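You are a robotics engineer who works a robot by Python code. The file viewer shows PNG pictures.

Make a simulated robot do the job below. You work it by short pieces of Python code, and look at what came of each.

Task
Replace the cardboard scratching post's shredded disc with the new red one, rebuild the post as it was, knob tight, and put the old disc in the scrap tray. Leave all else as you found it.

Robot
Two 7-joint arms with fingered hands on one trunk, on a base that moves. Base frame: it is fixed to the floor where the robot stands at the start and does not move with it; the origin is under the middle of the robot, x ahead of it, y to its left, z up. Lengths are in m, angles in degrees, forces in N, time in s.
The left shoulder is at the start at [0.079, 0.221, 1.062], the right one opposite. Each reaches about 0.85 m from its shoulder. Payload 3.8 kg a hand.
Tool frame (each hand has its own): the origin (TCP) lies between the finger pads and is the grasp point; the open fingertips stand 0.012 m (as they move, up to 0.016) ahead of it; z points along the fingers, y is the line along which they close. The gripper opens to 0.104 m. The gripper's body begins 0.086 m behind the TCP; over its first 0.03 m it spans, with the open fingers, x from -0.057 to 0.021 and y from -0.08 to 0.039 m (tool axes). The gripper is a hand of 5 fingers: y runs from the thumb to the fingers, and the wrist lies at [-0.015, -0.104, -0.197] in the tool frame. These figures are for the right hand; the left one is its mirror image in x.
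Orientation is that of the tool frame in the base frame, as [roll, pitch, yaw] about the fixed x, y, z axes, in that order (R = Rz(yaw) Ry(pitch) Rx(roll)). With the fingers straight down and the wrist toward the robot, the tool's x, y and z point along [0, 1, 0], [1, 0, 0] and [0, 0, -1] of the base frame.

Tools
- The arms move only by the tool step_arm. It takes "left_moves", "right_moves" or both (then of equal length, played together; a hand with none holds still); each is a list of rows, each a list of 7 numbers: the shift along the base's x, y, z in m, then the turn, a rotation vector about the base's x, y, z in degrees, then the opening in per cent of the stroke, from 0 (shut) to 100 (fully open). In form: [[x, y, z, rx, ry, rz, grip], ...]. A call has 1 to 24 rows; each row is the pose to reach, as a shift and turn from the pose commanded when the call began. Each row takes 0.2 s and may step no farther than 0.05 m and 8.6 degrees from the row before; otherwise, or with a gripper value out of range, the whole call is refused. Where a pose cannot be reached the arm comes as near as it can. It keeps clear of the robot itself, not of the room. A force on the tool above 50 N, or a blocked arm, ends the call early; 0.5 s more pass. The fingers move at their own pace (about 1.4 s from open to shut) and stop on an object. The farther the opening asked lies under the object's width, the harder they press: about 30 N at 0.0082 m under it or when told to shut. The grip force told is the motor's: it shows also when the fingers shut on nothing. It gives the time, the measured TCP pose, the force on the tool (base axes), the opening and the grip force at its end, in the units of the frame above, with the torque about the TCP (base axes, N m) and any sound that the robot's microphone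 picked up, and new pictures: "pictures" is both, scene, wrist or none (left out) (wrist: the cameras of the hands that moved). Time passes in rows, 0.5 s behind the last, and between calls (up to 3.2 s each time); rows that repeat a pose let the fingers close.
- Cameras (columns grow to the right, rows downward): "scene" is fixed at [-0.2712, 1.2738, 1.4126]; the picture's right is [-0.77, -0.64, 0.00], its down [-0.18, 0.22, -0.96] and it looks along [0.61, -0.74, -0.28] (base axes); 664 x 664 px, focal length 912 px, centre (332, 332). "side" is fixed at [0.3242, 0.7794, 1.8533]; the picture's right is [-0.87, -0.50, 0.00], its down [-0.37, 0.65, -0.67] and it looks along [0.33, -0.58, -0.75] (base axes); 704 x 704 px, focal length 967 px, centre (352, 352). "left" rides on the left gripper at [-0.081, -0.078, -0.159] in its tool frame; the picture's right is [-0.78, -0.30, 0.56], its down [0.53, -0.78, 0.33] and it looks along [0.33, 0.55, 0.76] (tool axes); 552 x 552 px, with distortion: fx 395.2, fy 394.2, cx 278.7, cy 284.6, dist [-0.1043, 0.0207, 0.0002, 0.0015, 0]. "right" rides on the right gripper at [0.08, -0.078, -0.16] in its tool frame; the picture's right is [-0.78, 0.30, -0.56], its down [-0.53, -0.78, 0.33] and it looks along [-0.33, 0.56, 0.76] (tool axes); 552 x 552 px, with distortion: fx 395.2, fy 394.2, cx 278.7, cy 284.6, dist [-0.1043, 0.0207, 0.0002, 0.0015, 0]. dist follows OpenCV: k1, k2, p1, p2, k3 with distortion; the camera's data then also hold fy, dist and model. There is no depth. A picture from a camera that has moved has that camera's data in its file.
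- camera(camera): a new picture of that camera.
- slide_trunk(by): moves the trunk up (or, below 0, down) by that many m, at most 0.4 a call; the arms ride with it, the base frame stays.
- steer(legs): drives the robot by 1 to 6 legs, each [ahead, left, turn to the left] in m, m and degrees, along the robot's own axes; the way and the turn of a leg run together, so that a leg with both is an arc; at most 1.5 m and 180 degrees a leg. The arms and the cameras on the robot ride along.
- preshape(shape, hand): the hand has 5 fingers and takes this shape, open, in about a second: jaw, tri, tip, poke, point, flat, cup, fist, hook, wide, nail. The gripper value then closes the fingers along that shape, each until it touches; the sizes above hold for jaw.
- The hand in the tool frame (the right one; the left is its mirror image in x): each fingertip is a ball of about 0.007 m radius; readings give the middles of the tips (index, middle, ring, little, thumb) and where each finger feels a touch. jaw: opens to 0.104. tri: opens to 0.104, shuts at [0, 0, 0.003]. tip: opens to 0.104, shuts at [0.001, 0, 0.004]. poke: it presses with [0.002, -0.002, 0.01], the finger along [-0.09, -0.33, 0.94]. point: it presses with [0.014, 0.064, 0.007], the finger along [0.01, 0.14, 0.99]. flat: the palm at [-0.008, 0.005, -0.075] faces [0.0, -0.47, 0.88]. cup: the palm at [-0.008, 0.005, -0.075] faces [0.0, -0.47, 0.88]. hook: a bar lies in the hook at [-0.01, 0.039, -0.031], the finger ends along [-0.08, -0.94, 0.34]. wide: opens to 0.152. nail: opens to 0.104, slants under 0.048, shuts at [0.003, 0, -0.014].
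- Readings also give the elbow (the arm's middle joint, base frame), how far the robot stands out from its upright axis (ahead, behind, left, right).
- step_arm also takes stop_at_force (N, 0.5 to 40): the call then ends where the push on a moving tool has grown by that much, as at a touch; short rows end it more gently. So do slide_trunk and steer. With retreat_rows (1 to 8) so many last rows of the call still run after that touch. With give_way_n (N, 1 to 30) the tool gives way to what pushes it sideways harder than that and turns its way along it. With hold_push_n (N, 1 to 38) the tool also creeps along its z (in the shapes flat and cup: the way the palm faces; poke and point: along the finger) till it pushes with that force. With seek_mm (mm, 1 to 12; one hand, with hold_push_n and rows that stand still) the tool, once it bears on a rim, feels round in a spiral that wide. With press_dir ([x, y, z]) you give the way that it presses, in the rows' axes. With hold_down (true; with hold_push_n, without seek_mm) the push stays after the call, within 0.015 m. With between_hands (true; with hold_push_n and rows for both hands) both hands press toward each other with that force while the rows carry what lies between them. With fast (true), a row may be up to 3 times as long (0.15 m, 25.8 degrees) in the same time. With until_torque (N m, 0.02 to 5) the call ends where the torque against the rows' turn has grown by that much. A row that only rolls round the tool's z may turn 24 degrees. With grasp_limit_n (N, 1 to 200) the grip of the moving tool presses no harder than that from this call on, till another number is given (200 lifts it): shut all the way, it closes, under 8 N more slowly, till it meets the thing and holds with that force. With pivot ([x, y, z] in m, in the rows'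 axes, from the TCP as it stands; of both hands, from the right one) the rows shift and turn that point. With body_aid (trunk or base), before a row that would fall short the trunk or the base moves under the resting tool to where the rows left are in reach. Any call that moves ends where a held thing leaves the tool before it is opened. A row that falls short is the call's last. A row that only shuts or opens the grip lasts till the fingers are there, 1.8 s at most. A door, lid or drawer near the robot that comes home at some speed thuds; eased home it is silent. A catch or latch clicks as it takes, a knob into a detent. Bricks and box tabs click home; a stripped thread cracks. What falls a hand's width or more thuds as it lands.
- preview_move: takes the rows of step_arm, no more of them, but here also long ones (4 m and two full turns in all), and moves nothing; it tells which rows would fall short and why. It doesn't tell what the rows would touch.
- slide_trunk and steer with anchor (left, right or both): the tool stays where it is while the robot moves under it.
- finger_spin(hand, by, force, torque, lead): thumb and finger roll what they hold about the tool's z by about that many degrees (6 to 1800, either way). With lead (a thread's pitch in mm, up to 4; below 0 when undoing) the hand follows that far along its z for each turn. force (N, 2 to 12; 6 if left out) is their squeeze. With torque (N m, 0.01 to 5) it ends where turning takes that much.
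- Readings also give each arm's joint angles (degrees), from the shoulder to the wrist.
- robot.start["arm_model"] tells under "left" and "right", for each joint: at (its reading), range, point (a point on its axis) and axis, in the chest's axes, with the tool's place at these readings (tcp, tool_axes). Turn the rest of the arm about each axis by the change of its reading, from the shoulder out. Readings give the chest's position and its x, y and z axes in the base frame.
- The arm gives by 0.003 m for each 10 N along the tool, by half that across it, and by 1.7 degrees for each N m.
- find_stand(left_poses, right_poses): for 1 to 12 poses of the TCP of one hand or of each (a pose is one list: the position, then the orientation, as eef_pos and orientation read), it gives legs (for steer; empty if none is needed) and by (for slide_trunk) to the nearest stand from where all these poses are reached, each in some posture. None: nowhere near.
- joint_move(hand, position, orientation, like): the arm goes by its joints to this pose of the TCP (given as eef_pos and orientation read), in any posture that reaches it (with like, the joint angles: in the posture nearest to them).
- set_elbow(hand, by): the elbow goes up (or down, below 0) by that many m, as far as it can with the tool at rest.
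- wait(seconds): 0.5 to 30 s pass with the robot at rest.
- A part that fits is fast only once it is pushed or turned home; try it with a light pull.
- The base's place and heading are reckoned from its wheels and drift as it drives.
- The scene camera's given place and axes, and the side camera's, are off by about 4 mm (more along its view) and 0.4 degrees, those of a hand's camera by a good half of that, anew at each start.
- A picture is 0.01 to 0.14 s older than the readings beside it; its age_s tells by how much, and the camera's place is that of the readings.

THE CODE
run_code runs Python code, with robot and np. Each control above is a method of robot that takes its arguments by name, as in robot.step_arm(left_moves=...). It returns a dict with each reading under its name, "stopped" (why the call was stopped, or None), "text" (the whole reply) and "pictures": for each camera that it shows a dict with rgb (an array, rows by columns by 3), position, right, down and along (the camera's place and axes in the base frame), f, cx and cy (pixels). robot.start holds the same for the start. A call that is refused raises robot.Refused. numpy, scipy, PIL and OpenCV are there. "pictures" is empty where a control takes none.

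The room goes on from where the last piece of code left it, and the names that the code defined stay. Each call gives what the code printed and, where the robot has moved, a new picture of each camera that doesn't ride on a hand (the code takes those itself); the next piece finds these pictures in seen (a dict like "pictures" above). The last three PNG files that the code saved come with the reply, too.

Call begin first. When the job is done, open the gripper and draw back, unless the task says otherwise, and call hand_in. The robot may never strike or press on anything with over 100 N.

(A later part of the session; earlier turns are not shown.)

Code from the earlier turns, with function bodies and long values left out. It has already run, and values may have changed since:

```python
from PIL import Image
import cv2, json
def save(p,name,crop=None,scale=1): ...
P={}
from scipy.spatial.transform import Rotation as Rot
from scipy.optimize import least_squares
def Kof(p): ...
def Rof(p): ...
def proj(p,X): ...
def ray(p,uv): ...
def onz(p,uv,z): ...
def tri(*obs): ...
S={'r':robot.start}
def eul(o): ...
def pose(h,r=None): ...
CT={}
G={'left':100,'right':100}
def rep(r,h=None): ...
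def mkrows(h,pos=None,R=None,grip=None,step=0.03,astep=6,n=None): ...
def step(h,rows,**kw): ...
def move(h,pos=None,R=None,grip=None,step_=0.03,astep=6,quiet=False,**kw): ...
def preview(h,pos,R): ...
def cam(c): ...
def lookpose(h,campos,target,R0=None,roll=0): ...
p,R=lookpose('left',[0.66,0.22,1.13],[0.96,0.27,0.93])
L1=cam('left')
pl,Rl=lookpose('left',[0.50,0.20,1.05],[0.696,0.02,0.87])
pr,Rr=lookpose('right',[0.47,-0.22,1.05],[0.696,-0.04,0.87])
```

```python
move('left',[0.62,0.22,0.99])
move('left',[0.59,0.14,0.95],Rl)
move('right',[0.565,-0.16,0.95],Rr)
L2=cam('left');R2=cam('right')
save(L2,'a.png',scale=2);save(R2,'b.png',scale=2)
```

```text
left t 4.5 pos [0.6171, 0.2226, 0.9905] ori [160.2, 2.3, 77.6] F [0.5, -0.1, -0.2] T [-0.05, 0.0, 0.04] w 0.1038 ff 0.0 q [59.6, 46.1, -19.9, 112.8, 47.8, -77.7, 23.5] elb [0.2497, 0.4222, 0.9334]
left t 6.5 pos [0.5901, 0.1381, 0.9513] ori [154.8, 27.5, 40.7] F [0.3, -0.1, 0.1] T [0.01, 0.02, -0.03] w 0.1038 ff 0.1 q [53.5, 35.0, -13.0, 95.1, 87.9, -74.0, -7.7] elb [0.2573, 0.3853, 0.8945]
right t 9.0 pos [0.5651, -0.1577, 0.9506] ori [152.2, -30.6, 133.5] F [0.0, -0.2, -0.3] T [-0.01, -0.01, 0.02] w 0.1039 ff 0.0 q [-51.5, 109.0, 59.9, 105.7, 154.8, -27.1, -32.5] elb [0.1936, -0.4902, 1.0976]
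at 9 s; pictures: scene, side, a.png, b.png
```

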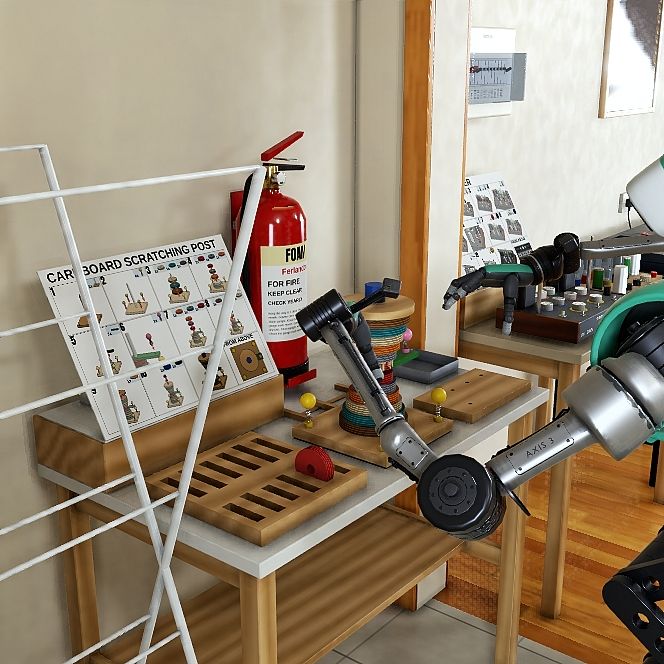

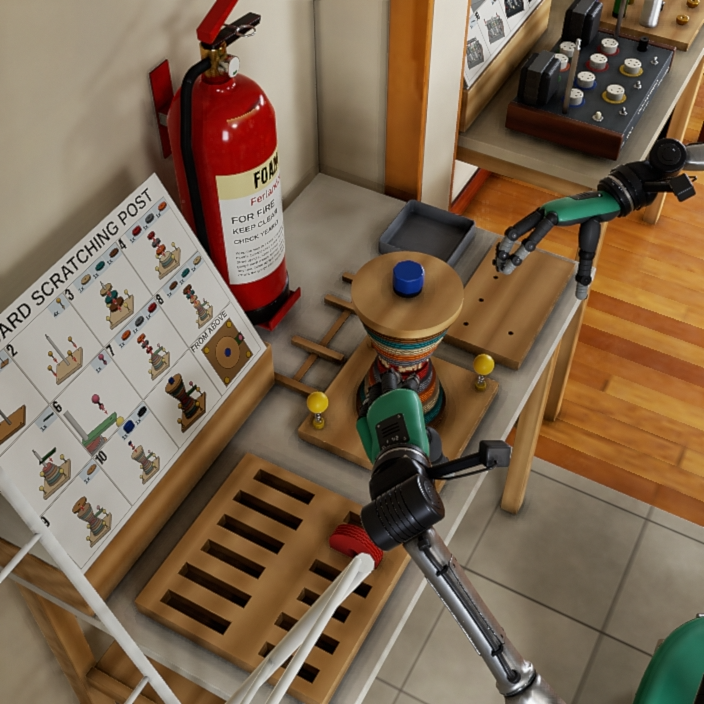

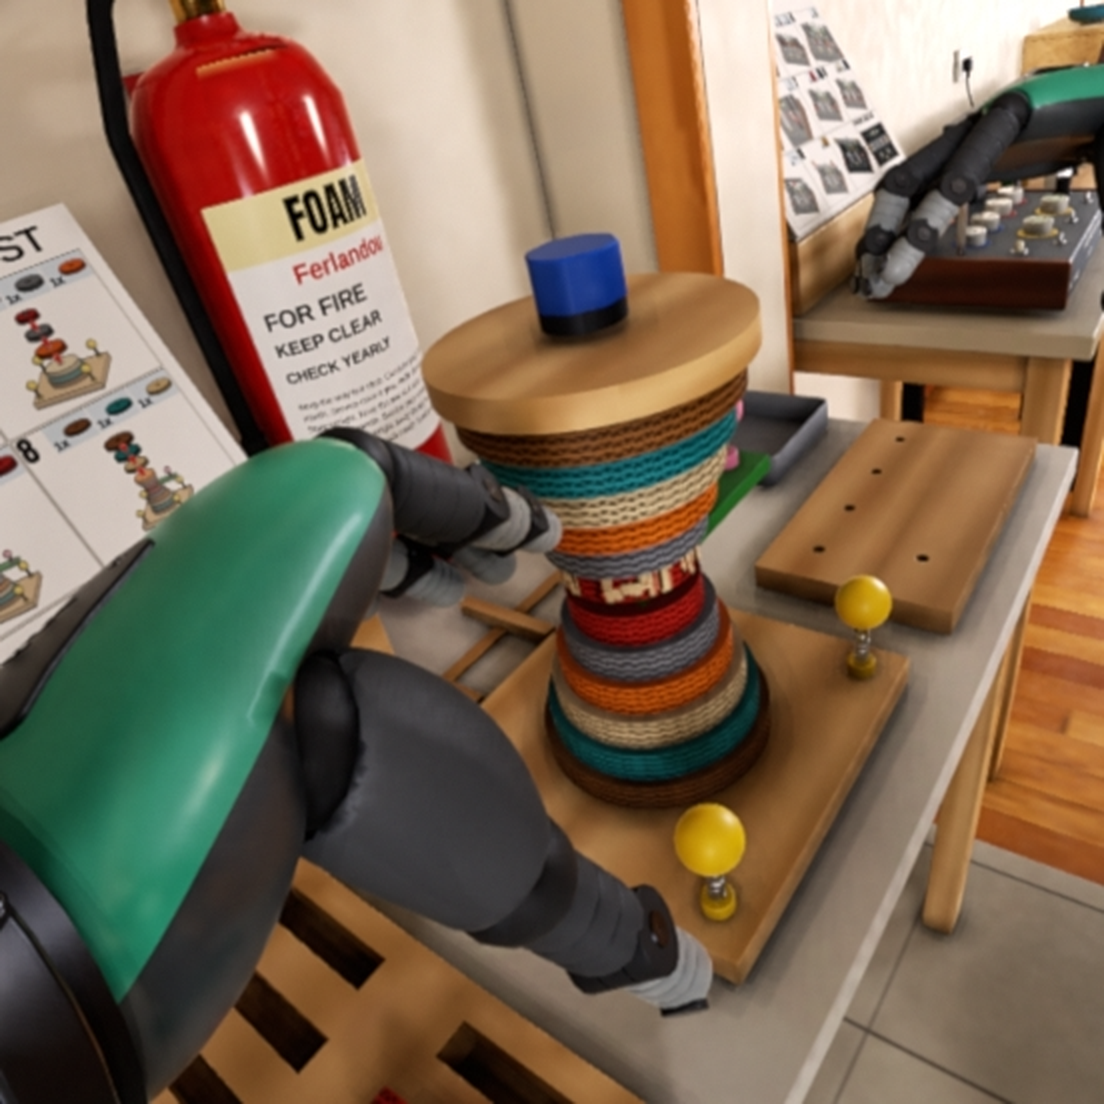

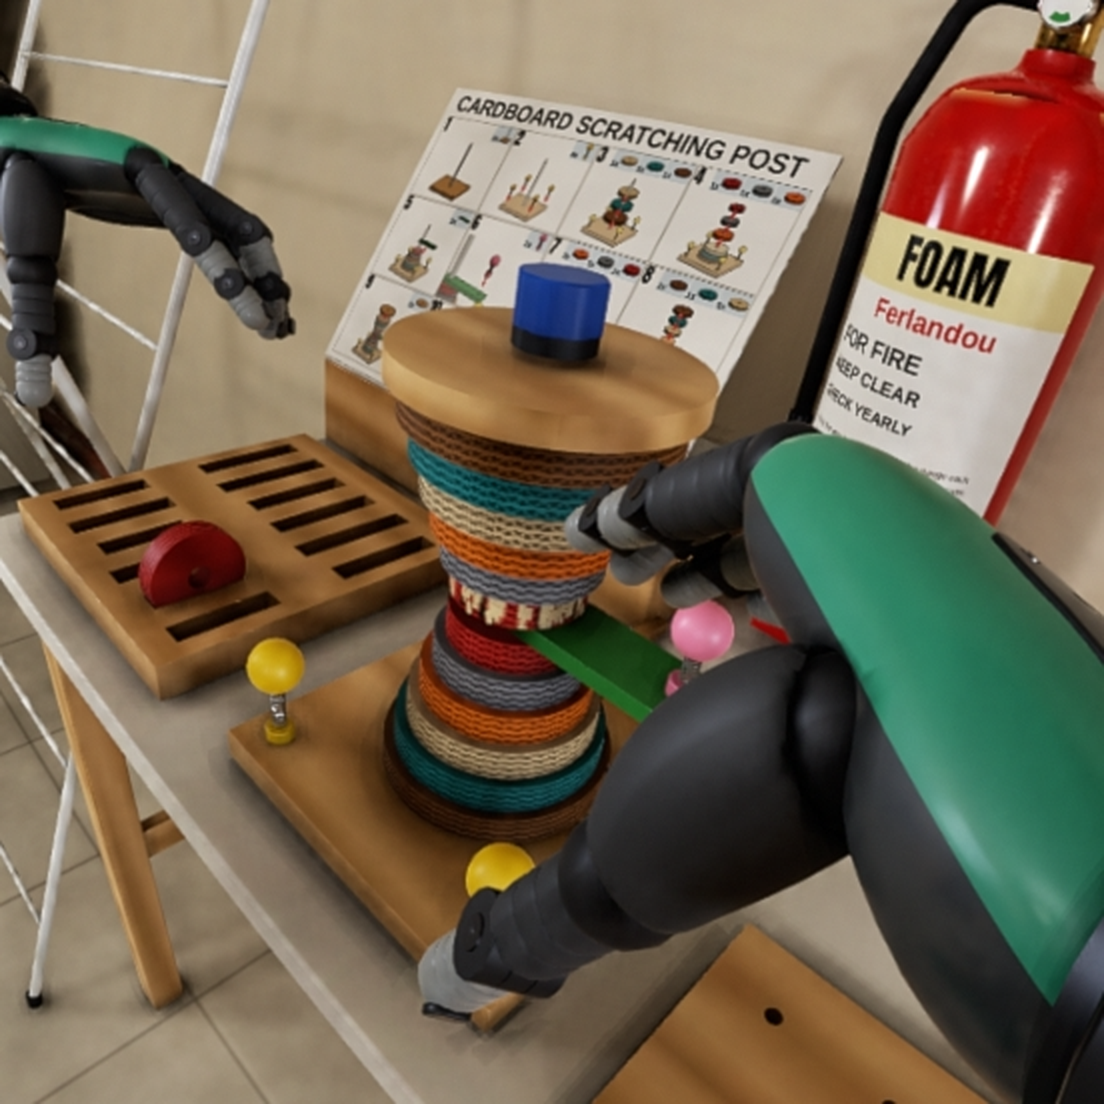

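```python
def circ(c,r,n=120,nrm=None):
    t=np.linspace(0,2*np.pi,n)
    if nrm is None: u,v=np.array([1.,0,0]),np.array([0,1.,0])
    else:
        nrm=np.array(nrm,float)/np.linalg.norm(nrm); u=np.cross(nrm,[0.3,0.5,0.81]);u/=np.linalg.norm(u);v=np.cross(nrm,u)
    return np.array(c)+r*(np.outer(np.cos(t),u)+np.outer(np.sin(t),v))
def overlay(p,curves,name,crop=None,scale=2,pts=()):
    crop=crop or (0,0,p['rgb'].shape[1],p['rgb'].shape[0])
    im=np.array(Image.fromarray(p['rgb']).crop(crop).resize((int((crop[2]-crop[0])*scale),int((crop[3]-crop[1])*scale)),Image.LANCZOS))
    for c in curves:
        uv=(proj(p,c)-crop[:2])*scale
        cv2.polylines(im,[np.int32(uv*16)],False,(0,255,0),1,cv2.LINE_AA,4)
    for X in pts:
        uv=(proj(p,X)[0]-crop[:2])*scale
        cv2.drawMarker(im,tuple(map(int,uv)),(255,0,255),cv2.MARKER_CROSS,14,1)
    Image.fromarray(im).save(name)
def fitcirc(obs,x0):
    def res(x):
        C=circ(x[:3],x[3],1500);o=[]
        for p,pts in obs:
            uv=proj(p,C)
            for q in pts: o.append(np.min(np.linalg.norm(uv-q,axis=1)))
        return np.array(o)
    s=least_squares(res,x0,diff_step=1e-3,x_scale=1e-3); return s.x,np.round(s.fun,1)
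print('knob top',tri((L2,(573/2,247/2)),(R2,(564/2,274/2))))
print('ball nl',tri((L2,(710/2,839/2)),(R2,(275/2,666/2))))
print('ball nr',tri((L2,(863/2,602/2)),(P['right'],(112/1.7,438/1.7))))
print('base corner nl',tri((L2,(738/2,964/2)),(R2,(230/2,731/2))))
print('hole',tri((L2,(819/2,549/2)),(R2,(773/2,1016/2)),(P['right'],(287/1.7,471/1.7))))
print('pink',tri((R2,(702/2,630/2)),(P['right'],(244/1.7,270/1.7))))
save(L2,'a.png',(190,100,410,420),4);save(R2,'b.png',(170,115,390,435),4)
```

```text
knob top (array([ 0.6998, -0.0262,  1.0162]), [[-0.4, -0.9], [-0.3, 0.9]])
ball nl (array([0.6107, 0.0611, 0.7939]), [[-1.2, -1.0], [-1.0, 0.7]])
ball nr (array([ 0.6133, -0.1128,  0.7966]), [[-0.8, -0.5], [-0.5, 0.7]])
base corner nl (array([0.5897, 0.0817, 0.7407]), [[-1.7, -1.4], [-1.5, 0.9]])
hole (array([ 0.6908, -0.2258,  0.7394]), [[-1.0, -0.5], [-1.5, -0.5], [0.6, 1.2]])
pink (array([ 0.7093, -0.1244,  0.8923]), [[-1.1, 0.2], [1.0, -0.3]])
at 9 s; pictures: a.png, b.png
```

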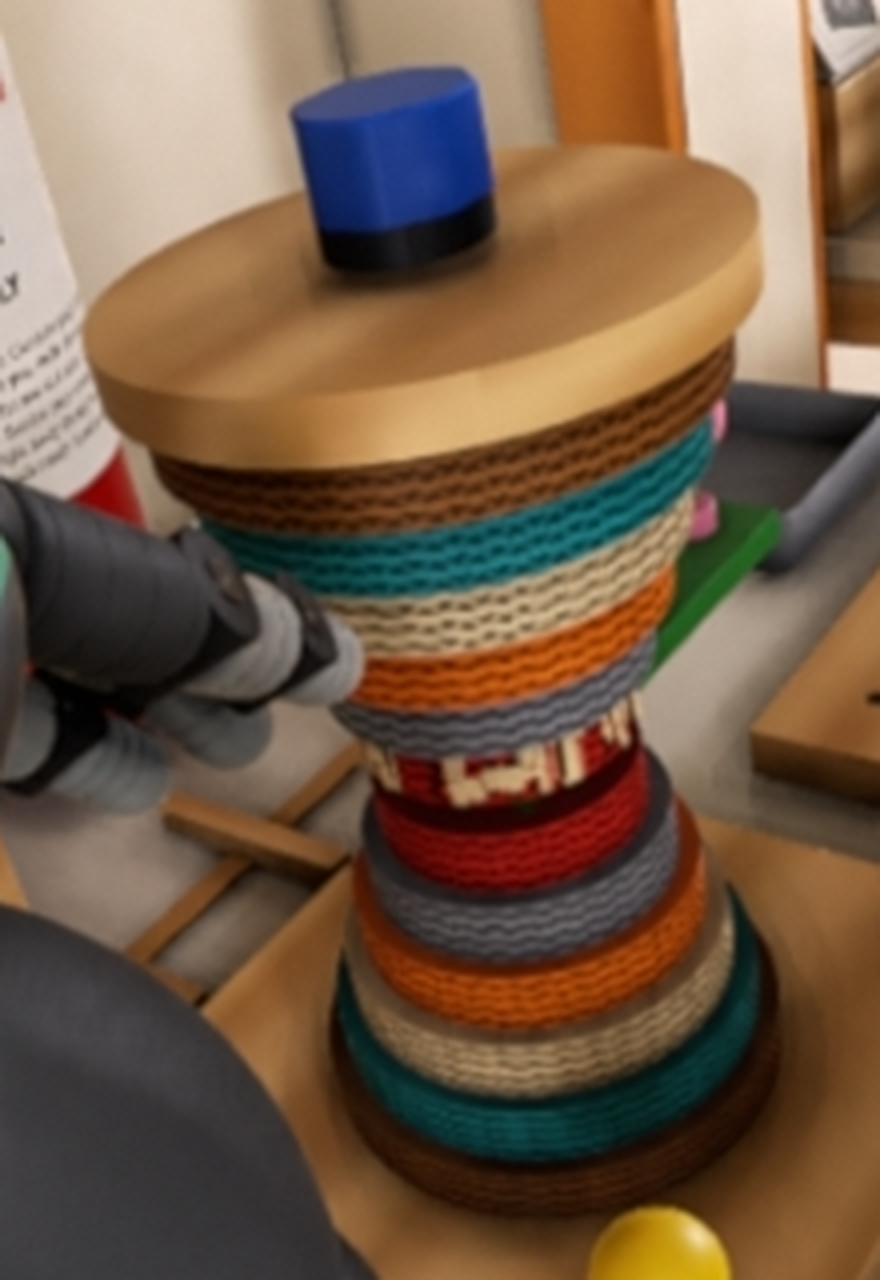

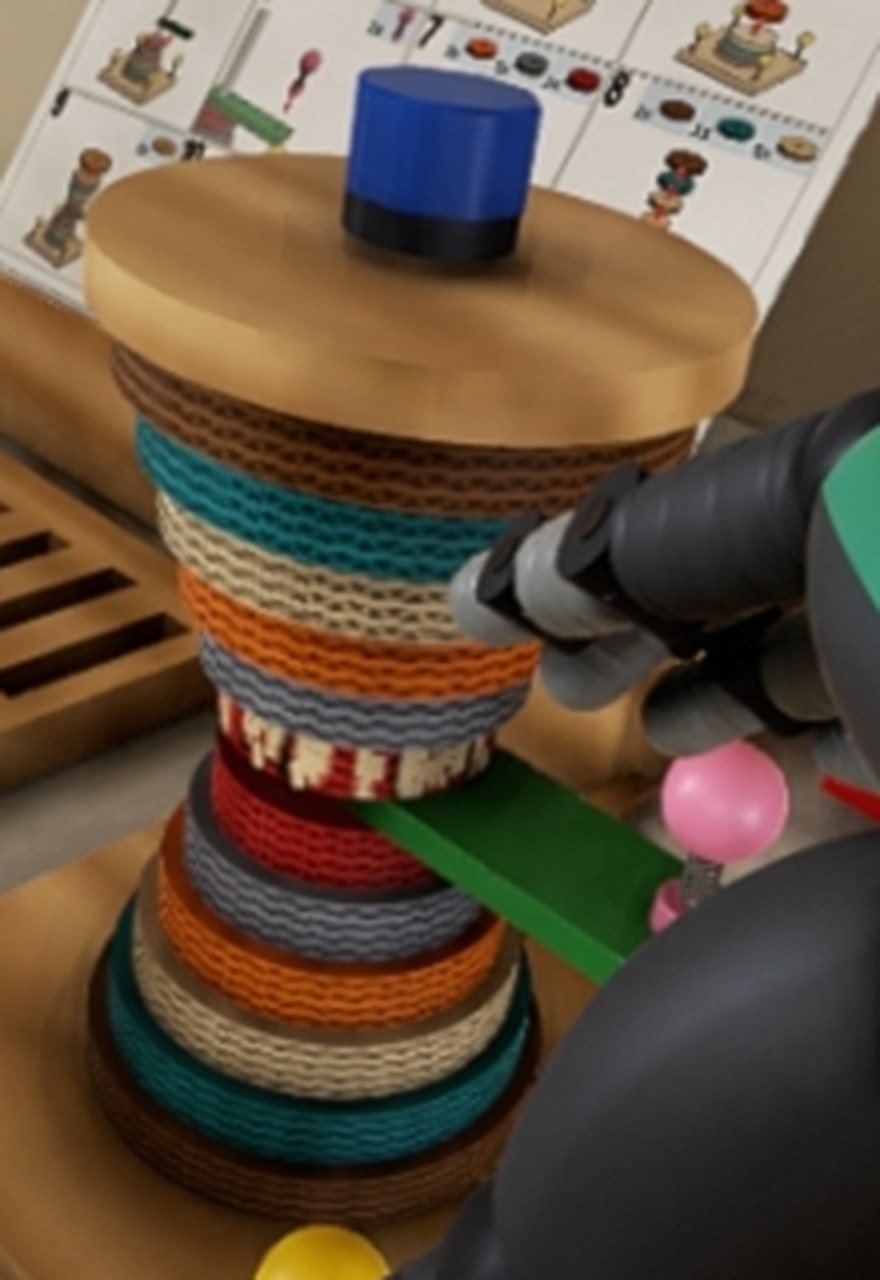

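```python
def LL(a): return np.array(a)/4+[190,100]
def RR(a): return np.array(a)/4+[170,115]
E={'ptop':([(85,330),(110,365),(200,393),(330,393),(500,365),(650,305),(745,240),(757,205),(720,165),(640,147),(520,148),(280,198),(150,262)],[(87,215),(110,262),(250,335),(440,372),(600,378),(720,355),(755,320),(720,272),(600,210),(330,158),(220,155),(120,178)],0.987,0.062),
'pbot':([(100,410),(170,455),(300,468),(500,440),(680,370),(760,295)],[(90,305),(200,383),(400,437),(600,445),(730,400)],0.972,0.062),
'brown':([(200,520),(300,537),(450,528),(600,487),(700,425)],[(130,410),(250,477),(400,513),(500,520)],0.954,0.055),
'teal':([(350,597),(450,592),(600,552),(690,487)],[(150,480),(250,545),(400,580)],0.936,0.05),
'cream':([(380,660),(480,653),(600,620),(670,570)],[(175,555),(270,615),(420,643)],0.918,0.046),
'orange':([(370,708),(480,707),(580,678),(650,635)],[(195,625),(280,675),(420,700),(520,685)],0.90,0.042),
'grey':([(350,735),(440,757),(550,738),(630,697)],[(215,695),(300,737),(400,750),(500,728)],0.882,0.037),
'shred':([(380,785),(480,808),(580,780),(640,735)],[(230,745),(300,788),(380,800),(470,780)],0.864,0.033),
'basebrown':([(335,1050),(400,1170),(550,1215),(700,1170),(778,1060)],[(90,1060),(150,1165),(320,1220),(450,1200)],0.742,0.055)}
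for k,(a,b,z,r) in E.items():
    print(k,*fitcirc([(L2,LL(a)),(R2,RR(b))],[0.70,-0.026,z,r]))
```

```text
ptop [ 0.7002 -0.0257  0.9822  0.0715] [0.5 0.7 0.2 0.6 1.3 0.3 0.4 0.5 0.5 0.3 0.1 0.  0.9 0.9 1.3 0.  0.7 0.9 0.6 0.7 0.3 0.1 0.3 1.3 0.9]
pbot [ 0.7011 -0.0246  0.9684  0.0721] [0.2 0.1 0.5 1.1 1.2 1.9 2.  1.5 1.  0.7 0.2]
brown [ 0.7003 -0.0226  0.949   0.0634] [0.2 0.6 0.1 1.2 1.8 1.3 1.4 0.6 0.2]
teal [ 0.6974 -0.0229  0.9308  0.0542] [0.2 0.2 0.8 1.6 1.3 1.3 0.4]
cream [ 0.6972 -0.022   0.9125  0.0485] [0.4 0.2 1.3 2.4 2.4 1.6 0.1]
orange [ 0.7021 -0.0237  0.8973  0.0495] [0.3 0.3 0.7 1.7 1.4 1.1 0.5 0.4]
grey [ 0.7002 -0.0243  0.8811  0.0436] [0.3 0.3 0.1 0.7 0.4 0.4 0.4 0.4]
shred [ 0.7007 -0.0242  0.8625  0.0382] [0.4 0.9 0.7 1.7 2.  0.7 0.4 0.3]
basebrown [ 0.7023 -0.0257  0.7434  0.0655] [0.4 0.9 0.9 1.7 1.  1.3 0.7 1.6 0.7]
at 9 s; pictures: none, as the robot has not moved
```

```python
R0=eul([180,0,90])
move('left',[0.52,0.17,1.0],R0)
def shape(h,s):
    r=robot.preshape(shape=s,hand=h); S['r']=r; G[h]=100; return r
def grip(h,g,**kw):
    return step(h,[[0,0,0,0,0,0,g]],**kw)
for s,gs in [('wide',[100,85,70,55]),('tri',[100,75]),('tip',[100,75,35])]:
    shape('left',s)
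    for g in gs:
        r=grip('left',g); print(s,g,r['left_grip_width'],r['left_fingertips'])
print(r['text'])
```

```text
left t 11.4 pos [0.5239, 0.1714, 1.0001] ori [179.7, -0.4, 90.2] F [-0.1, -0.2, 0.2] T [0.04, 0.02, 0.01] w 0.1038 ff 0.0 q [81.1, 44.6, -38.9, 119.2, 55.2, -108.0, 50.1] elb [0.2945, 0.4091, 0.9964]
wide 100 0.1518 [[-0.0065, 0.0821, -0.0154], [0.0106, 0.0831, -0.0123], [0.0275, 0.0834, -0.0173], [0.0455, 0.0782, -0.0386], [0.0001, -0.0835, -0.0158]]
wide 85 0.1277 [[-0.0065, 0.0712, -0.0047], [0.0106, 0.0722, -0.0038], [0.0279, 0.0725, -0.0079], [0.0424, 0.0687, -0.0281], [0.0, -0.0713, -0.0053]]
wide 70 0.1077 [[-0.006, 0.0599, 0.0018], [0.0106, 0.0615, 0.0031], [0.0268, 0.0608, -0.0002], [0.0433, 0.0585, -0.0203], [0.0, -0.0615, 0.0008]]
wide 55 0.0843 [[-0.0061, 0.0492, 0.0047], [0.012, 0.049, 0.0043], [0.0263, 0.0496, 0.001], [0.0433, 0.0498, -0.0155], [-0.0004, -0.0494, 0.0037]]
tri 100 0.0986 [[-0.0072, 0.0575, 0.0031], [0.0092, 0.0588, 0.0034], [0.0251, -0.0077, -0.0532], [0.036, -0.0079, -0.0623], [-0.0007, -0.061, 0.0007]]
tri 75 0.0746 [[-0.0086, 0.0449, 0.0039], [0.0085, 0.0441, 0.0053], [0.0252, -0.0067, -0.0557], [0.036, -0.0079, -0.0623], [-0.0006, -0.0435, 0.0038]]
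tip 100 0.0946 [[-0.0008, 0.0541, 0.0046], [0.0095, -0.0035, -0.0475], [0.025, -0.007, -0.0552], [0.0363, -0.0079, -0.0613], [0.0008, -0.0595, 0.0023]]
tip 75 0.0774 [[-0.0004, 0.0458, 0.0039], [0.0095, -0.0035, -0.0475], [0.025, -0.007, -0.0552], [0.0364, -0.0082, -0.0617], [0.0001, -0.0471, 0.0032]]
tip 35 0.0362 [[0.0, 0.0257, 0.0038], [0.0095, -0.0035, -0.0475], [0.0252, -0.0075, -0.0559], [0.0364, -0.0082, -0.0617], [0.0002, -0.0261, 0.0029]]
t: 26.4
left_eef_pos: [0.5239, 0.1712, 1.0002]
left_orientation: [179.7, -0.4, 90.1]
left_wrist_force: [-0.3, 0.3, -0.2]
left_mean force: [-0.18, -0.09, 0.05]
left_torque: [0.0, 0.0, -0.02]
left_grip_width: 0.0362
left_finger_force: 0.2
left_shape: tip
left_fingertips: [[0.0, 0.0257, 0.0038], [0.0095, -0.0035, -0.0475], [0.0252, -0.0075, -0.0559], [0.0364, -0.0082, -0.0617], [0.0002, -0.0261, 0.0029]]
left_joint angles: [81.0, 44.5, -38.8, 119.1, 55.3, -107.9, 50.0]
left_elbow: [0.2945, 0.4091, 0.9964]
right_eef_pos: [0.5653, -0.1577, 0.9504]
right_orientation: [152.2, -30.7, 133.6]
right_wrist_force: [0.3, -0.1, -0.5]
right_mean force: [-0.05, -0.13, 0.03]
right_torque: [0.0, -0.01, 0.0]
right_grip_width: 0.1039
right_finger_force: 0.0
right_shape: jaw
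right_fingertips: [[0.0063, 0.0578, 0.0028], [-0.0111, 0.0595, 0.0047], [-0.0282, 0.0588, -0.0004], [-0.0426, 0.0567, -0.0195], [0.0002, -0.0588, 0.0014]]
right_joint angles: [-51.3, 109.0, 59.8, 105.8, 154.6, -27.1, -32.3]
right_elbow: [0.1936, -0.4902, 1.0976]
left joints allow a turn about the tool's z of: [190.0, -140.0]
trunk travel left (down, up): [-0.15, 0.306]
robot x, y, heading: [0.0008, 0.0001, 0.0]
stands out: [0.646, 0.316, 0.491, 0.561]
chest position: [0.0403, 0.0007, 1.0729]
chest axes: [[0.9698, 0.0, -0.2438], [0.0, 1.0, 0.0], [0.2438, 0.0, 0.9698]]
at 26 s; pictures: scene, side
```

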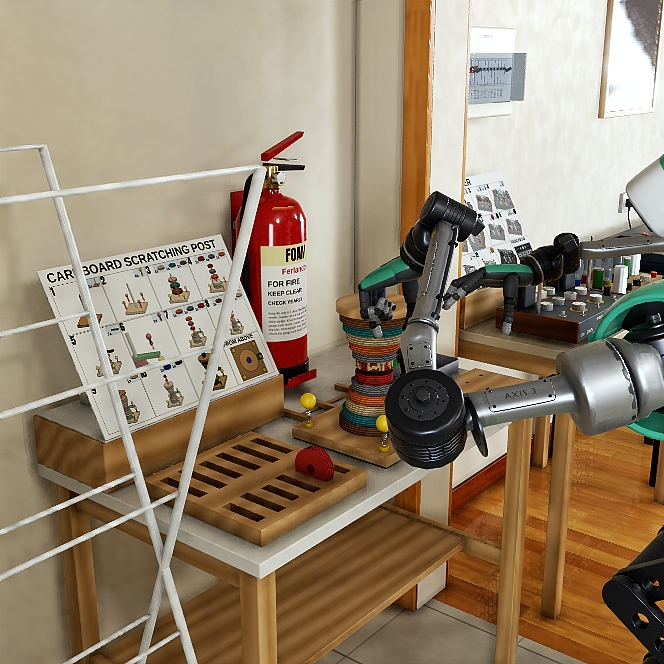

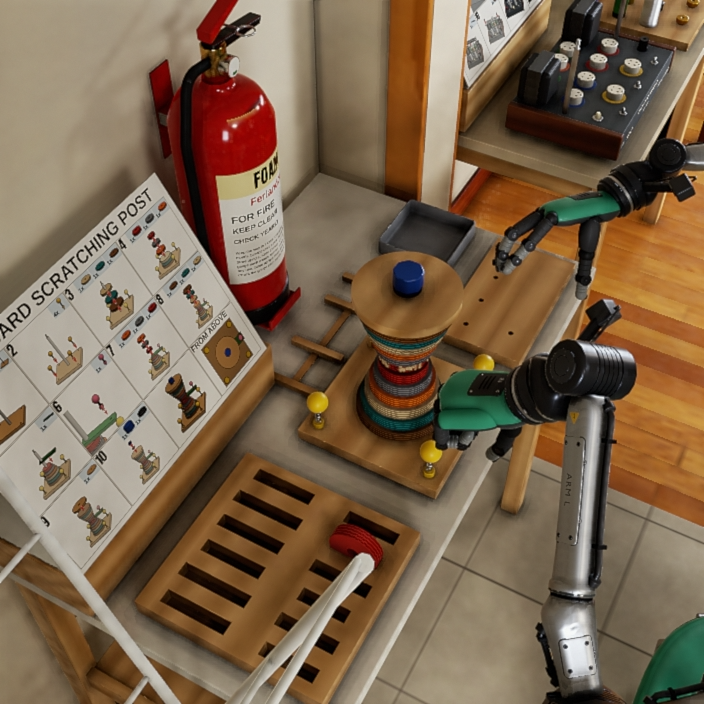

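```python
AM=robot.start['arm_model']
def fk(h,q,r=None,full=False):
    r=r or S['r']; m=AM[h]
    Rc=np.array(r['chest axes']).T; pc=np.array(r['chest position'])
    Rm=np.eye(3); t=np.zeros(3); pts=[]
    for i in range(7):
        a=np.array(m['axis'][i]);a=a/np.linalg.norm(a);p=np.array(m['point'][i])
        pts.append(pc+Rc@(Rm@p+t))
        Ri=Rot.from_rotvec(a*np.radians(q[i]-m['at'][i])).as_matrix()
        t=t+Rm@(p-Ri@p); Rm=Rm@Ri
    tcp=pc+Rc@(Rm@np.array(m['tcp'])+t); Rt=Rot.from_matrix(Rc@Rm@np.array(m['tool_axes']).T)
    return (tcp,Rt,np.array(pts)) if full else (tcp,Rt)
for h in ['left','right']:
    p,R,pts=fk(h,S['r'][h+'_joint angles'],full=True); print(p,R.as_euler('xyz',degrees=True),pts[3])
def ik(h,p,R,q0,w=1e-4):
    rg=np.array(AM[h]['range']);q0=np.clip(np.array(q0,float),rg[:,0]+1,rg[:,1]-1)
    def res(q):
        pp,RR_=fk(h,q); return np.r_[(pp-p)*10,(RR_*R.inv()).as_rotvec(),w*(q-q0)]
    s=least_squares(res,q0,bounds=(rg[:,0],rg[:,1])); return s.x,np.linalg.norm(s.fun[:6])
r=robot.slide_trunk(by=0.12);S['r']=r;print(r['text'])
```

```text
[0.5227 0.171  1.0024] [179.7121  -0.2464  90.045 ] [0.2914 0.4133 0.9979]
[ 0.5641 -0.1567  0.9529] [152.1639 -30.5855 133.6216] [ 0.1933 -0.4882  1.0995]
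t: 28.5
left_eef_pos: [0.5222, 0.1693, 1.1182]
left_orientation: [179.8, -0.4, 90.1]
left_wrist_force: [0.7, 0.0, 0.7]
left_torque: [-0.01, 0.04, 0.0]
left_grip_width: 0.0361
left_finger_force: 0.0
left_shape: tip
left_fingertips: [[0.0, 0.0257, 0.0038], [0.0095, -0.0035, -0.0475], [0.0252, -0.0075, -0.0559], [0.0364, -0.0082, -0.0617], [0.0002, -0.0261, 0.0029]]
left_joint angles: [66.7, 35.8, -33.5, 111.1, 44.6, -108.2, 41.1]
left_elbow: [0.2654, 0.3788, 1.0981]
right_eef_pos: [0.5651, -0.1595, 1.0696]
right_orientation: [152.4, -30.9, 133.7]
right_wrist_force: [0.9, -0.2, -0.1]
right_torque: [0.02, -0.04, 0.01]
right_grip_width: 0.1039
right_finger_force: 0.1
right_shape: jaw
right_fingertips: [[0.0063, 0.0578, 0.0028], [-0.0111, 0.0595, 0.0047], [-0.0282, 0.0588, -0.0004], [-0.0426, 0.0567, -0.0195], [0.0002, -0.0588, 0.0014]]
right_joint angles: [-66.7, 116.4, 63.4, 94.8, 162.3, -29.4, -39.9]
right_elbow: [0.1899, -0.4698, 1.2296]
trunk travel left (down, up): [-0.27, 0.186]
robot x, y, heading: [0.0009, 0.0001, 0.0]
stands out: [0.646, 0.316, 0.457, 0.543]
chest position: [-0.0021, -0.0014, 1.1978]
chest axes: [[0.9956, 0.0, -0.0939], [0.0, 1.0, 0.0001], [0.0939, -0.0001, 0.9956]]
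at 28 s; pictures: scene, side
```

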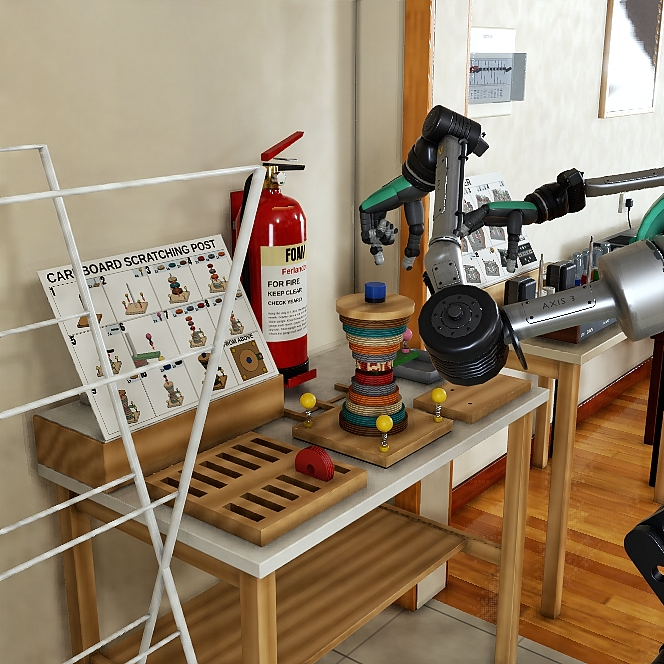

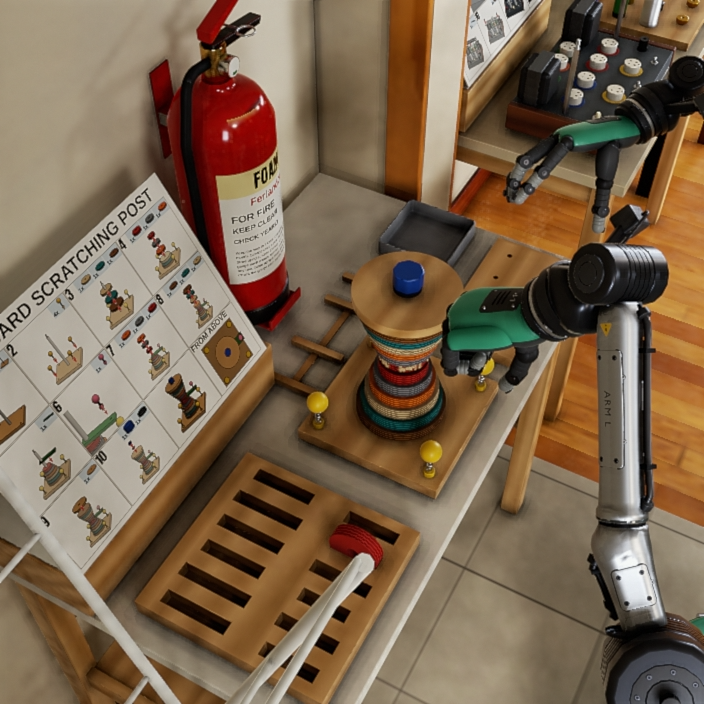

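```python
BASE={k:seen[k] for k in ['scene','side']}
print(AM['right']['axis'][0],AM['left']['axis'][0])
rng=np.random.default_rng(0)
def sols(h,p,R,n=25):
    rg=np.array(AM[h]['range']);out=[]
    for i in range(n):
        q,e=ik(h,np.array(p),R,rg[:,0]+rng.uniform(0.15,0.85,7)*(rg[:,1]-rg[:,0]))
        if e<0.01:
            mg=np.min(np.minimum(q-rg[:,0],rg[:,1]-q)); out.append((mg,q,fk(h,q,full=True)[2][3]))
    out.sort(key=lambda a:-a[0]); return out
for yaw in [40,90,140,180]:
    print('yaw',yaw)
    for mg,q,e in sols('right',[0.7,-0.025,1.005],eul([180,0,yaw]))[:5]: print(round(mg),np.round(q),e)
```

```text
[0.0, -1.0, 0.0] [0.0, -1.0, 0.0]
yaw 40
yaw 90
31 [  97.    8.  -92.   50. -114.   63. -132.] [ 0.3305 -0.2357  1.2019]
31 [ 95.   8. -88.  50.  62. -64.  47.] [ 0.3306 -0.2355  1.195 ]
31 [ 97.   8. -92.  50.  66. -63.  48.] [ 0.3304 -0.2354  1.2029]
31 [ 94.   8. -85.  50.  60. -65.  47.] [ 0.3305 -0.2353  1.19  ]
31 [ 93.   8. -83.  50.  58. -66.  46.] [ 0.3305 -0.2348  1.1855]
yaw 140
25 [ 93.   4. -78.  27.  97. -61. -32.] [ 0.3307 -0.2147  1.1887]
25 [ 92.   4. -72.  27.  91. -62. -31.] [ 0.3305 -0.2134  1.1841]
25 [ 102.    3. -115.   27.  -44.   53.  144.] [ 0.3297 -0.2114  1.2171]
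25 [  99.    4. -100.   27.  -61.   56.  147.] [ 0.3305 -0.2148  1.2059]
25 [ 94.   4. -82.  27. 101. -60. -32.] [ 0.3308 -0.215   1.1923]
yaw 180
at 28 s; pictures: none, as the robot has not moved
```

```python
print('dryer foot',onz(P['left'],(738/1.7,852/1.7),0), onz(R2,(34/2,1000/2),0))
print('table leg',onz(R2,(165/2,1003/2),0),onz(L2,(940/2,930/2),0))
def onplane(p,uv,n,d):
    v=ray(p,uv);n=np.array(n,float); return p['position']+v*(d-p['position']@n)/(v@n)
print('knee',onplane(P['scene'],(603,590),[0,1,0],0.0),onplane(P['scene'],(603,590),[0,1,0],0.1))
print('other table corner',tri((BASE['scene'],(583,347)),(BASE['side'],(625,187))))
q,e=ik('right',np.array([0.48,-0.25,1.06]),R0,S['r']['left_joint angles']);print(q,e,fk('right',q,full=True)[2][3])
for mg,q,e in sols('right',[0.48,-0.25,1.06],R0,40)[:25]: print(round(mg),np.round(q),e)
```

```text
dryer foot [0.4536 0.5004 0.    ] [0.4515 0.4948 0.    ]
table leg [0.5828 0.3868 0.    ] [ 0.5987 -0.4147  0.    ]
knee [0.2196 0.     0.5972] [0.181  0.1    0.6612]
other table corner (array([ 0.572 , -0.631 ,  0.7817]), [[-3.7, 1.5], [5.0, -1.9]])
[ 44.7412  52.2352 -19.2109 123.5955  50.23   -98.8974  37.7687] 4.028730062468133e-05 [ 0.1773 -0.4474  1.0678]
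20 [ 97.  74. -81. 124.  68. -75.  52.] [ 0.1461 -0.495   1.2029]
20 [ 85.  73. -67. 124.  66. -78.  50.] [ 0.1496 -0.4936  1.1853]
20 [ 89.  73. -71. 124.  67. -77.  51.] [ 0.1485 -0.4941  1.1908]
20 [-26. 115.  37. 124.  78. -57.  58.] [ 0.1298 -0.48    1.3004]
20 [ 49.  58. -25. 124.  54. -94.  41.] [ 0.1706 -0.4635  1.0927]
20 [-15. 124.  22. 124.  84. -47.  60.] [ 0.1238 -0.4568  1.3485]
20 [  98.   74.  -82.  124. -112.   75. -128.] [ 0.1458 -0.4951  1.2041]
20 [  70.   70.  -51.  124. -117.   83. -132.] [ 0.1548 -0.4892  1.1594]
20 [  51.   60.  -28.  124. -124.   93. -137.] [ 0.1678 -0.4692  1.1033]
20 [  54.   63.  -32.  124. -122.   90. -136.] [ 0.1646 -0.4753  1.1164]
20 [ 48.  57. -24. 124.  54. -95.  41.] [ 0.1715 -0.4615  1.0892]
19 [ 47.  56. -23. 124.  53. -96.  40.] [ 0.1732 -0.4576  1.0829]
18 [-12. 129.  19. 124.  86. -44.  60.] [ 0.122 -0.445  1.366]
12 [  42.   46.  -14.  124.   45. -103.   34.] [ 0.1844 -0.427   1.0435]
11 [  -9.  136.   13.  124.  -90.   36. -119.] [ 0.1196 -0.4193  1.3958]
10 [  41.   44.  -13.  124.   44. -105.   32.] [ 0.1865 -0.4201  1.0366]
10 [ -9. 137.  12. 124.  91. -36.  61.] [ 0.1196 -0.4174  1.3977]
9 [  40.   42.  -11.  124.   42. -106.   31.] [ 0.189  -0.4116  1.0288]
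8 [  40.   41.  -11.  124.   41. -107.   30.] [ 0.1901 -0.4079  1.0256]
7 [  40.   39.  -10.  124.   40. -108.   29.] [ 0.1914 -0.4031  1.0216]
6 [  -8.  141.   10.  124.  -86.   32. -120.] [ 0.1188 -0.4009  1.4126]
4 [  -8.  143.    9.  124.  -85.   30. -120.] [ 0.1186 -0.3942  1.418 ]
4 [  39.   32.   -6.  124.   34. -111.   23.] [ 0.1986 -0.375   1.0022]
0 [  38.   24.   -3.  124.   27. -115.   17.] [ 0.2058 -0.3419  0.9857]
0 [  38.   24.   -3.  124.   27. -115.   17.] [ 0.2058 -0.342   0.9857]
at 28 s; pictures: none, as the robot has not moved
```

```python
move('right',[0.48,-0.27,1.08],eul([175,-10,100]))
r=robot.joint_move(hand='right',position=[0.47,-0.27,1.08],orientation=[180,0,90],like=[49,55,-25,122,54,-94,41]);S['r']=r;rep(r,'right')
move('left',[0.47,0.22,1.07],R0)
r=robot.steer(legs=[[0.11,-0.04,0]]);S['r']=r;print(r['text'])
```

```text
right t 30.3 pos [0.4784, -0.2699, 1.0799] ori [174.9, -10.1, 99.9] F [0.1, 0.0, 0.3] T [0.05, -0.01, 0.01] w 0.1039 ff 0.1 q [1.5, 122.0, 2.7, 121.4, 106.0, -30.3, 30.5] elb [0.0766, -0.4682, 1.3499]
right t 32.6 pos [0.4706, -0.2702, 1.0799] ori [179.8, 0.0, 90.0] F [-0.6, -0.5, 0.3] T [-0.03, 0.01, 0.04] w 0.1039 ff 0.1 q [48.7, 62.1, -21.3, 123.9, 59.4, -94.4, 39.5] elb [0.1573, -0.4729, 1.1056]
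left t 33.7 pos [0.4696, 0.2178, 1.0686] ori [179.9, 0.1, 90.0] F [-0.3, -0.1, -0.7] T [0.01, -0.03, 0.0] w 0.0361 ff 0.1 q [54.0, 55.5, -30.2, 126.1, 53.7, -97.9, 46.4] elb [0.1885, 0.4538, 1.0953]
t: 35.3
left_eef_pos: [0.5762, 0.1784, 1.0699]
left_orientation: [-179.9, -0.1, 90.3]
left_wrist_force: [-0.7, 0.7, -0.8]
left_torque: [0.01, -0.06, 0.0]
left_grip_width: 0.0361
left_finger_force: 0.1
left_shape: tip
left_fingertips: [[0.0, 0.0257, 0.0038], [0.0095, -0.0035, -0.0475], [0.0252, -0.0075, -0.0559], [0.0364, -0.0082, -0.0617], [0.0002, -0.0261, 0.0029]]
left_joint angles: [54.2, 55.3, -30.3, 125.8, 53.9, -98.3, 46.2]
left_elbow: [0.2971, 0.4139, 1.0951]
right_eef_pos: [0.577, -0.3094, 1.0812]
right_orientation: [179.7, -0.1, 90.3]
right_wrist_force: [0.1, 0.1, 0.4]
right_torque: [0.01, -0.06, 0.0]
right_grip_width: 0.1039
right_finger_force: 0.1
right_shape: jaw
right_fingertips: [[0.0063, 0.0578, 0.0028], [-0.0111, 0.0595, 0.0047], [-0.0282, 0.0588, -0.0004], [-0.0426, 0.0567, -0.0195], [0.0002, -0.0588, 0.0014]]
right_joint angles: [48.5, 62.3, -21.3, 123.9, 59.5, -94.2, 39.4]
right_elbow: [0.2659, -0.5157, 1.1053]
trunk travel left (down, up): [-0.27, 0.187]
robot x, y, heading: [0.1066, -0.0399, 0.2]
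stands out: [0.545, 0.372, 0.532, 0.554]
chest position: [0.104, -0.0406, 1.1975]
chest axes: [[0.9958, 0.002, -0.0911], [-0.002, 1.0, -0.0003], [0.0911, 0.0005, 0.9958]]
at 35 s; pictures: scene, side
```

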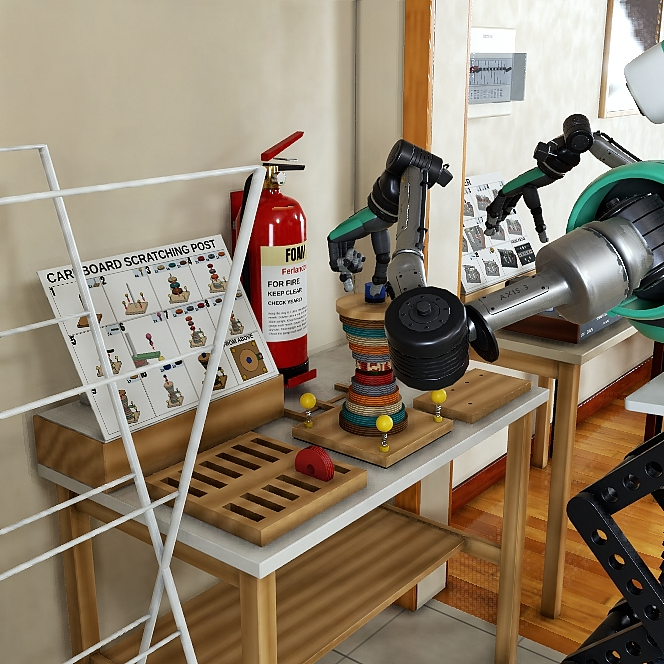

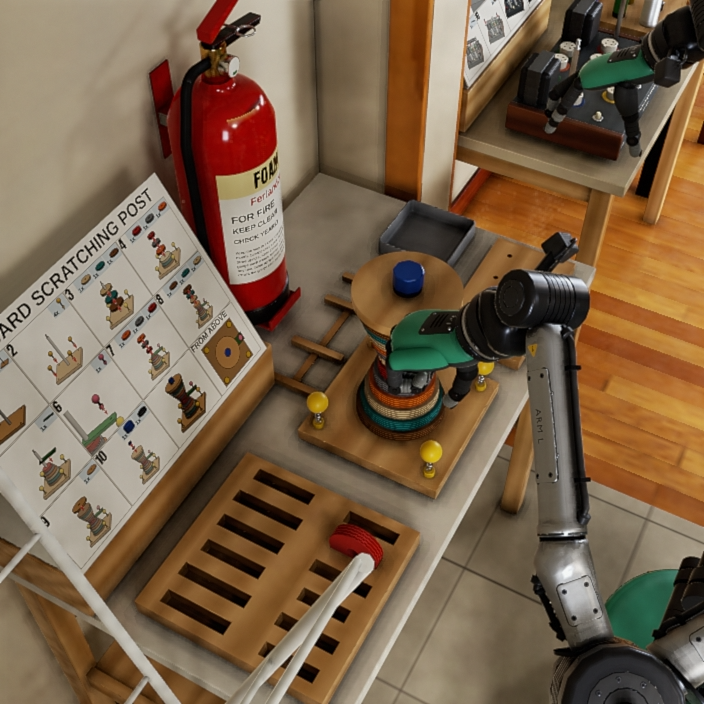

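```python
VW={'left':[],'right':[]}
def snap(h):
    r=robot.wait(seconds=0.5);S['r']=r
    p=cam(h); p['tcp']=pose(h); p['hand']=h; VW[h].append(p); return p
def Rt(yaw=90,phi=0,psi=0):
    # vertical hand with given yaw; phi: lean of the hand toward +y (deg); psi: lean toward -x
    return Rot.from_euler('x',-phi,degrees=True)*Rot.from_euler('y',-psi,degrees=True)*eul([180,0,yaw])
shape('right','tri');grip('right',60)
move('left',[0.58,0.27,1.07],R0)
for pos,R in [([0.60,-0.15,1.07],Rt(90)),([0.66,-0.08,1.07],Rt(130)),([0.70,-0.025,1.07],Rt(165)),([0.70,-0.025,1.07],Rt(90)),([0.70,-0.025,1.07],Rt(45)),([0.58,-0.10,1.0],Rt(90,-25,10))]:
    if pos[2]<1.05: move('right',[0.58,-0.10,1.07],R)
    move('right',pos,R); snap('right')
def sheet(ps,name,cols=3,sc=0.8):
    ims=[cv2.resize(p['rgb'],None,fx=sc,fy=sc,interpolation=cv2.INTER_AREA) for p in ps]
    while len(ims)%cols: ims.append(ims[0]*0)
    Image.fromarray(np.vstack([np.hstack(ims[i:i+cols]) for i in range(0,len(ims),cols)])).save(name)
sheet(VW['right'],'a.png',3,0.9)
```

```text
left t 38.7 pos [0.5773, 0.27, 1.0695] ori [-179.8, 0.0, 90.2] F [0.7, 0.2, -0.4] T [-0.09, -0.01, -0.01] w 0.0361 ff 0.1 q [42.0, 70.9, -17.6, 122.2, 64.5, -86.0, 36.1] elb [0.2328, 0.4566, 1.1302]
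right t 40.5 pos [0.6008, -0.1499, 1.072] ori [-179.9, 0.0, 90.1] F [-0.1, -0.4, -0.2] T [0.01, 0.01, -0.01] w 0.0629 ff 0.1 q [64.6, 34.3, -43.0, 118.2, 42.0, -107.0, 52.8] elb [0.3691, -0.41, 1.0842]
right t 42.9 pos [0.6592, -0.0805, 1.0694] ori [-179.9, 0.2, 130.0] F [0.0, 0.8, -0.4] T [0.0, -0.02, 0.04] w 0.0629 ff 0.1 q [69.4, 25.2, -43.8, 95.7, 57.6, -87.8, 10.9] elb [0.4029, -0.3682, 1.0951]
right t 45.1 pos [0.6994, -0.0248, 1.0699] ori [180.0, 0.3, 165.0] F [-0.3, 0.0, -0.1] T [-0.01, 0.05, -0.01] w 0.0629 ff 0.2 q [79.3, 9.6, -44.0, 62.2, 73.9, -86.8, -33.8] elb [0.434, -0.2927, 1.1351]
right t 48.5 pos [0.7012, -0.0243, 1.0699] ori [179.9, -0.5, 89.8] F [0.0, -0.3, 0.0] T [0.0, 0.0, -0.02] w 0.0629 ff 0.2 q [77.7, 9.5, -54.0, 82.3, 33.4, -96.7, 51.3] elb [0.4296, -0.2885, 1.1191]
right t 51.2 pos [0.6993, -0.0251, 1.0703] ori [179.9, 0.2, 45.0] F [-0.2, 0.5, 0.5] T [0.01, 0.01, 0.03] w 0.0629 ff 0.1 q [97.4, 0.3, -79.5, 62.5, 49.6, -108.5, 97.4] elb [0.4375, -0.234, 1.2102]
right t 54.1 pos [0.5791, -0.0993, 1.0681] ori [170.1, -24.7, 90.0] F [0.1, 0.1, -0.6] T [-0.04, 0.0, 0.0] w 0.0629 ff 0.0 q [82.9, 56.9, -71.8, 132.2, 48.1, -69.3, 89.4] elb [0.3255, -0.4909, 1.1662]
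right t 55.2 pos [0.5814, -0.0998, 1.0019] ori [169.7, -25.1, 90.0] F [0.5, 0.0, 1.0] T [0.01, -0.02, 0.01] w 0.0629 ff 0.1 q [74.0, 57.4, -76.2, 131.8, 35.3, -63.5, 92.9] elb [0.3161, -0.4925, 1.1352]
at 56 s; pictures: scene, side, a.png
```

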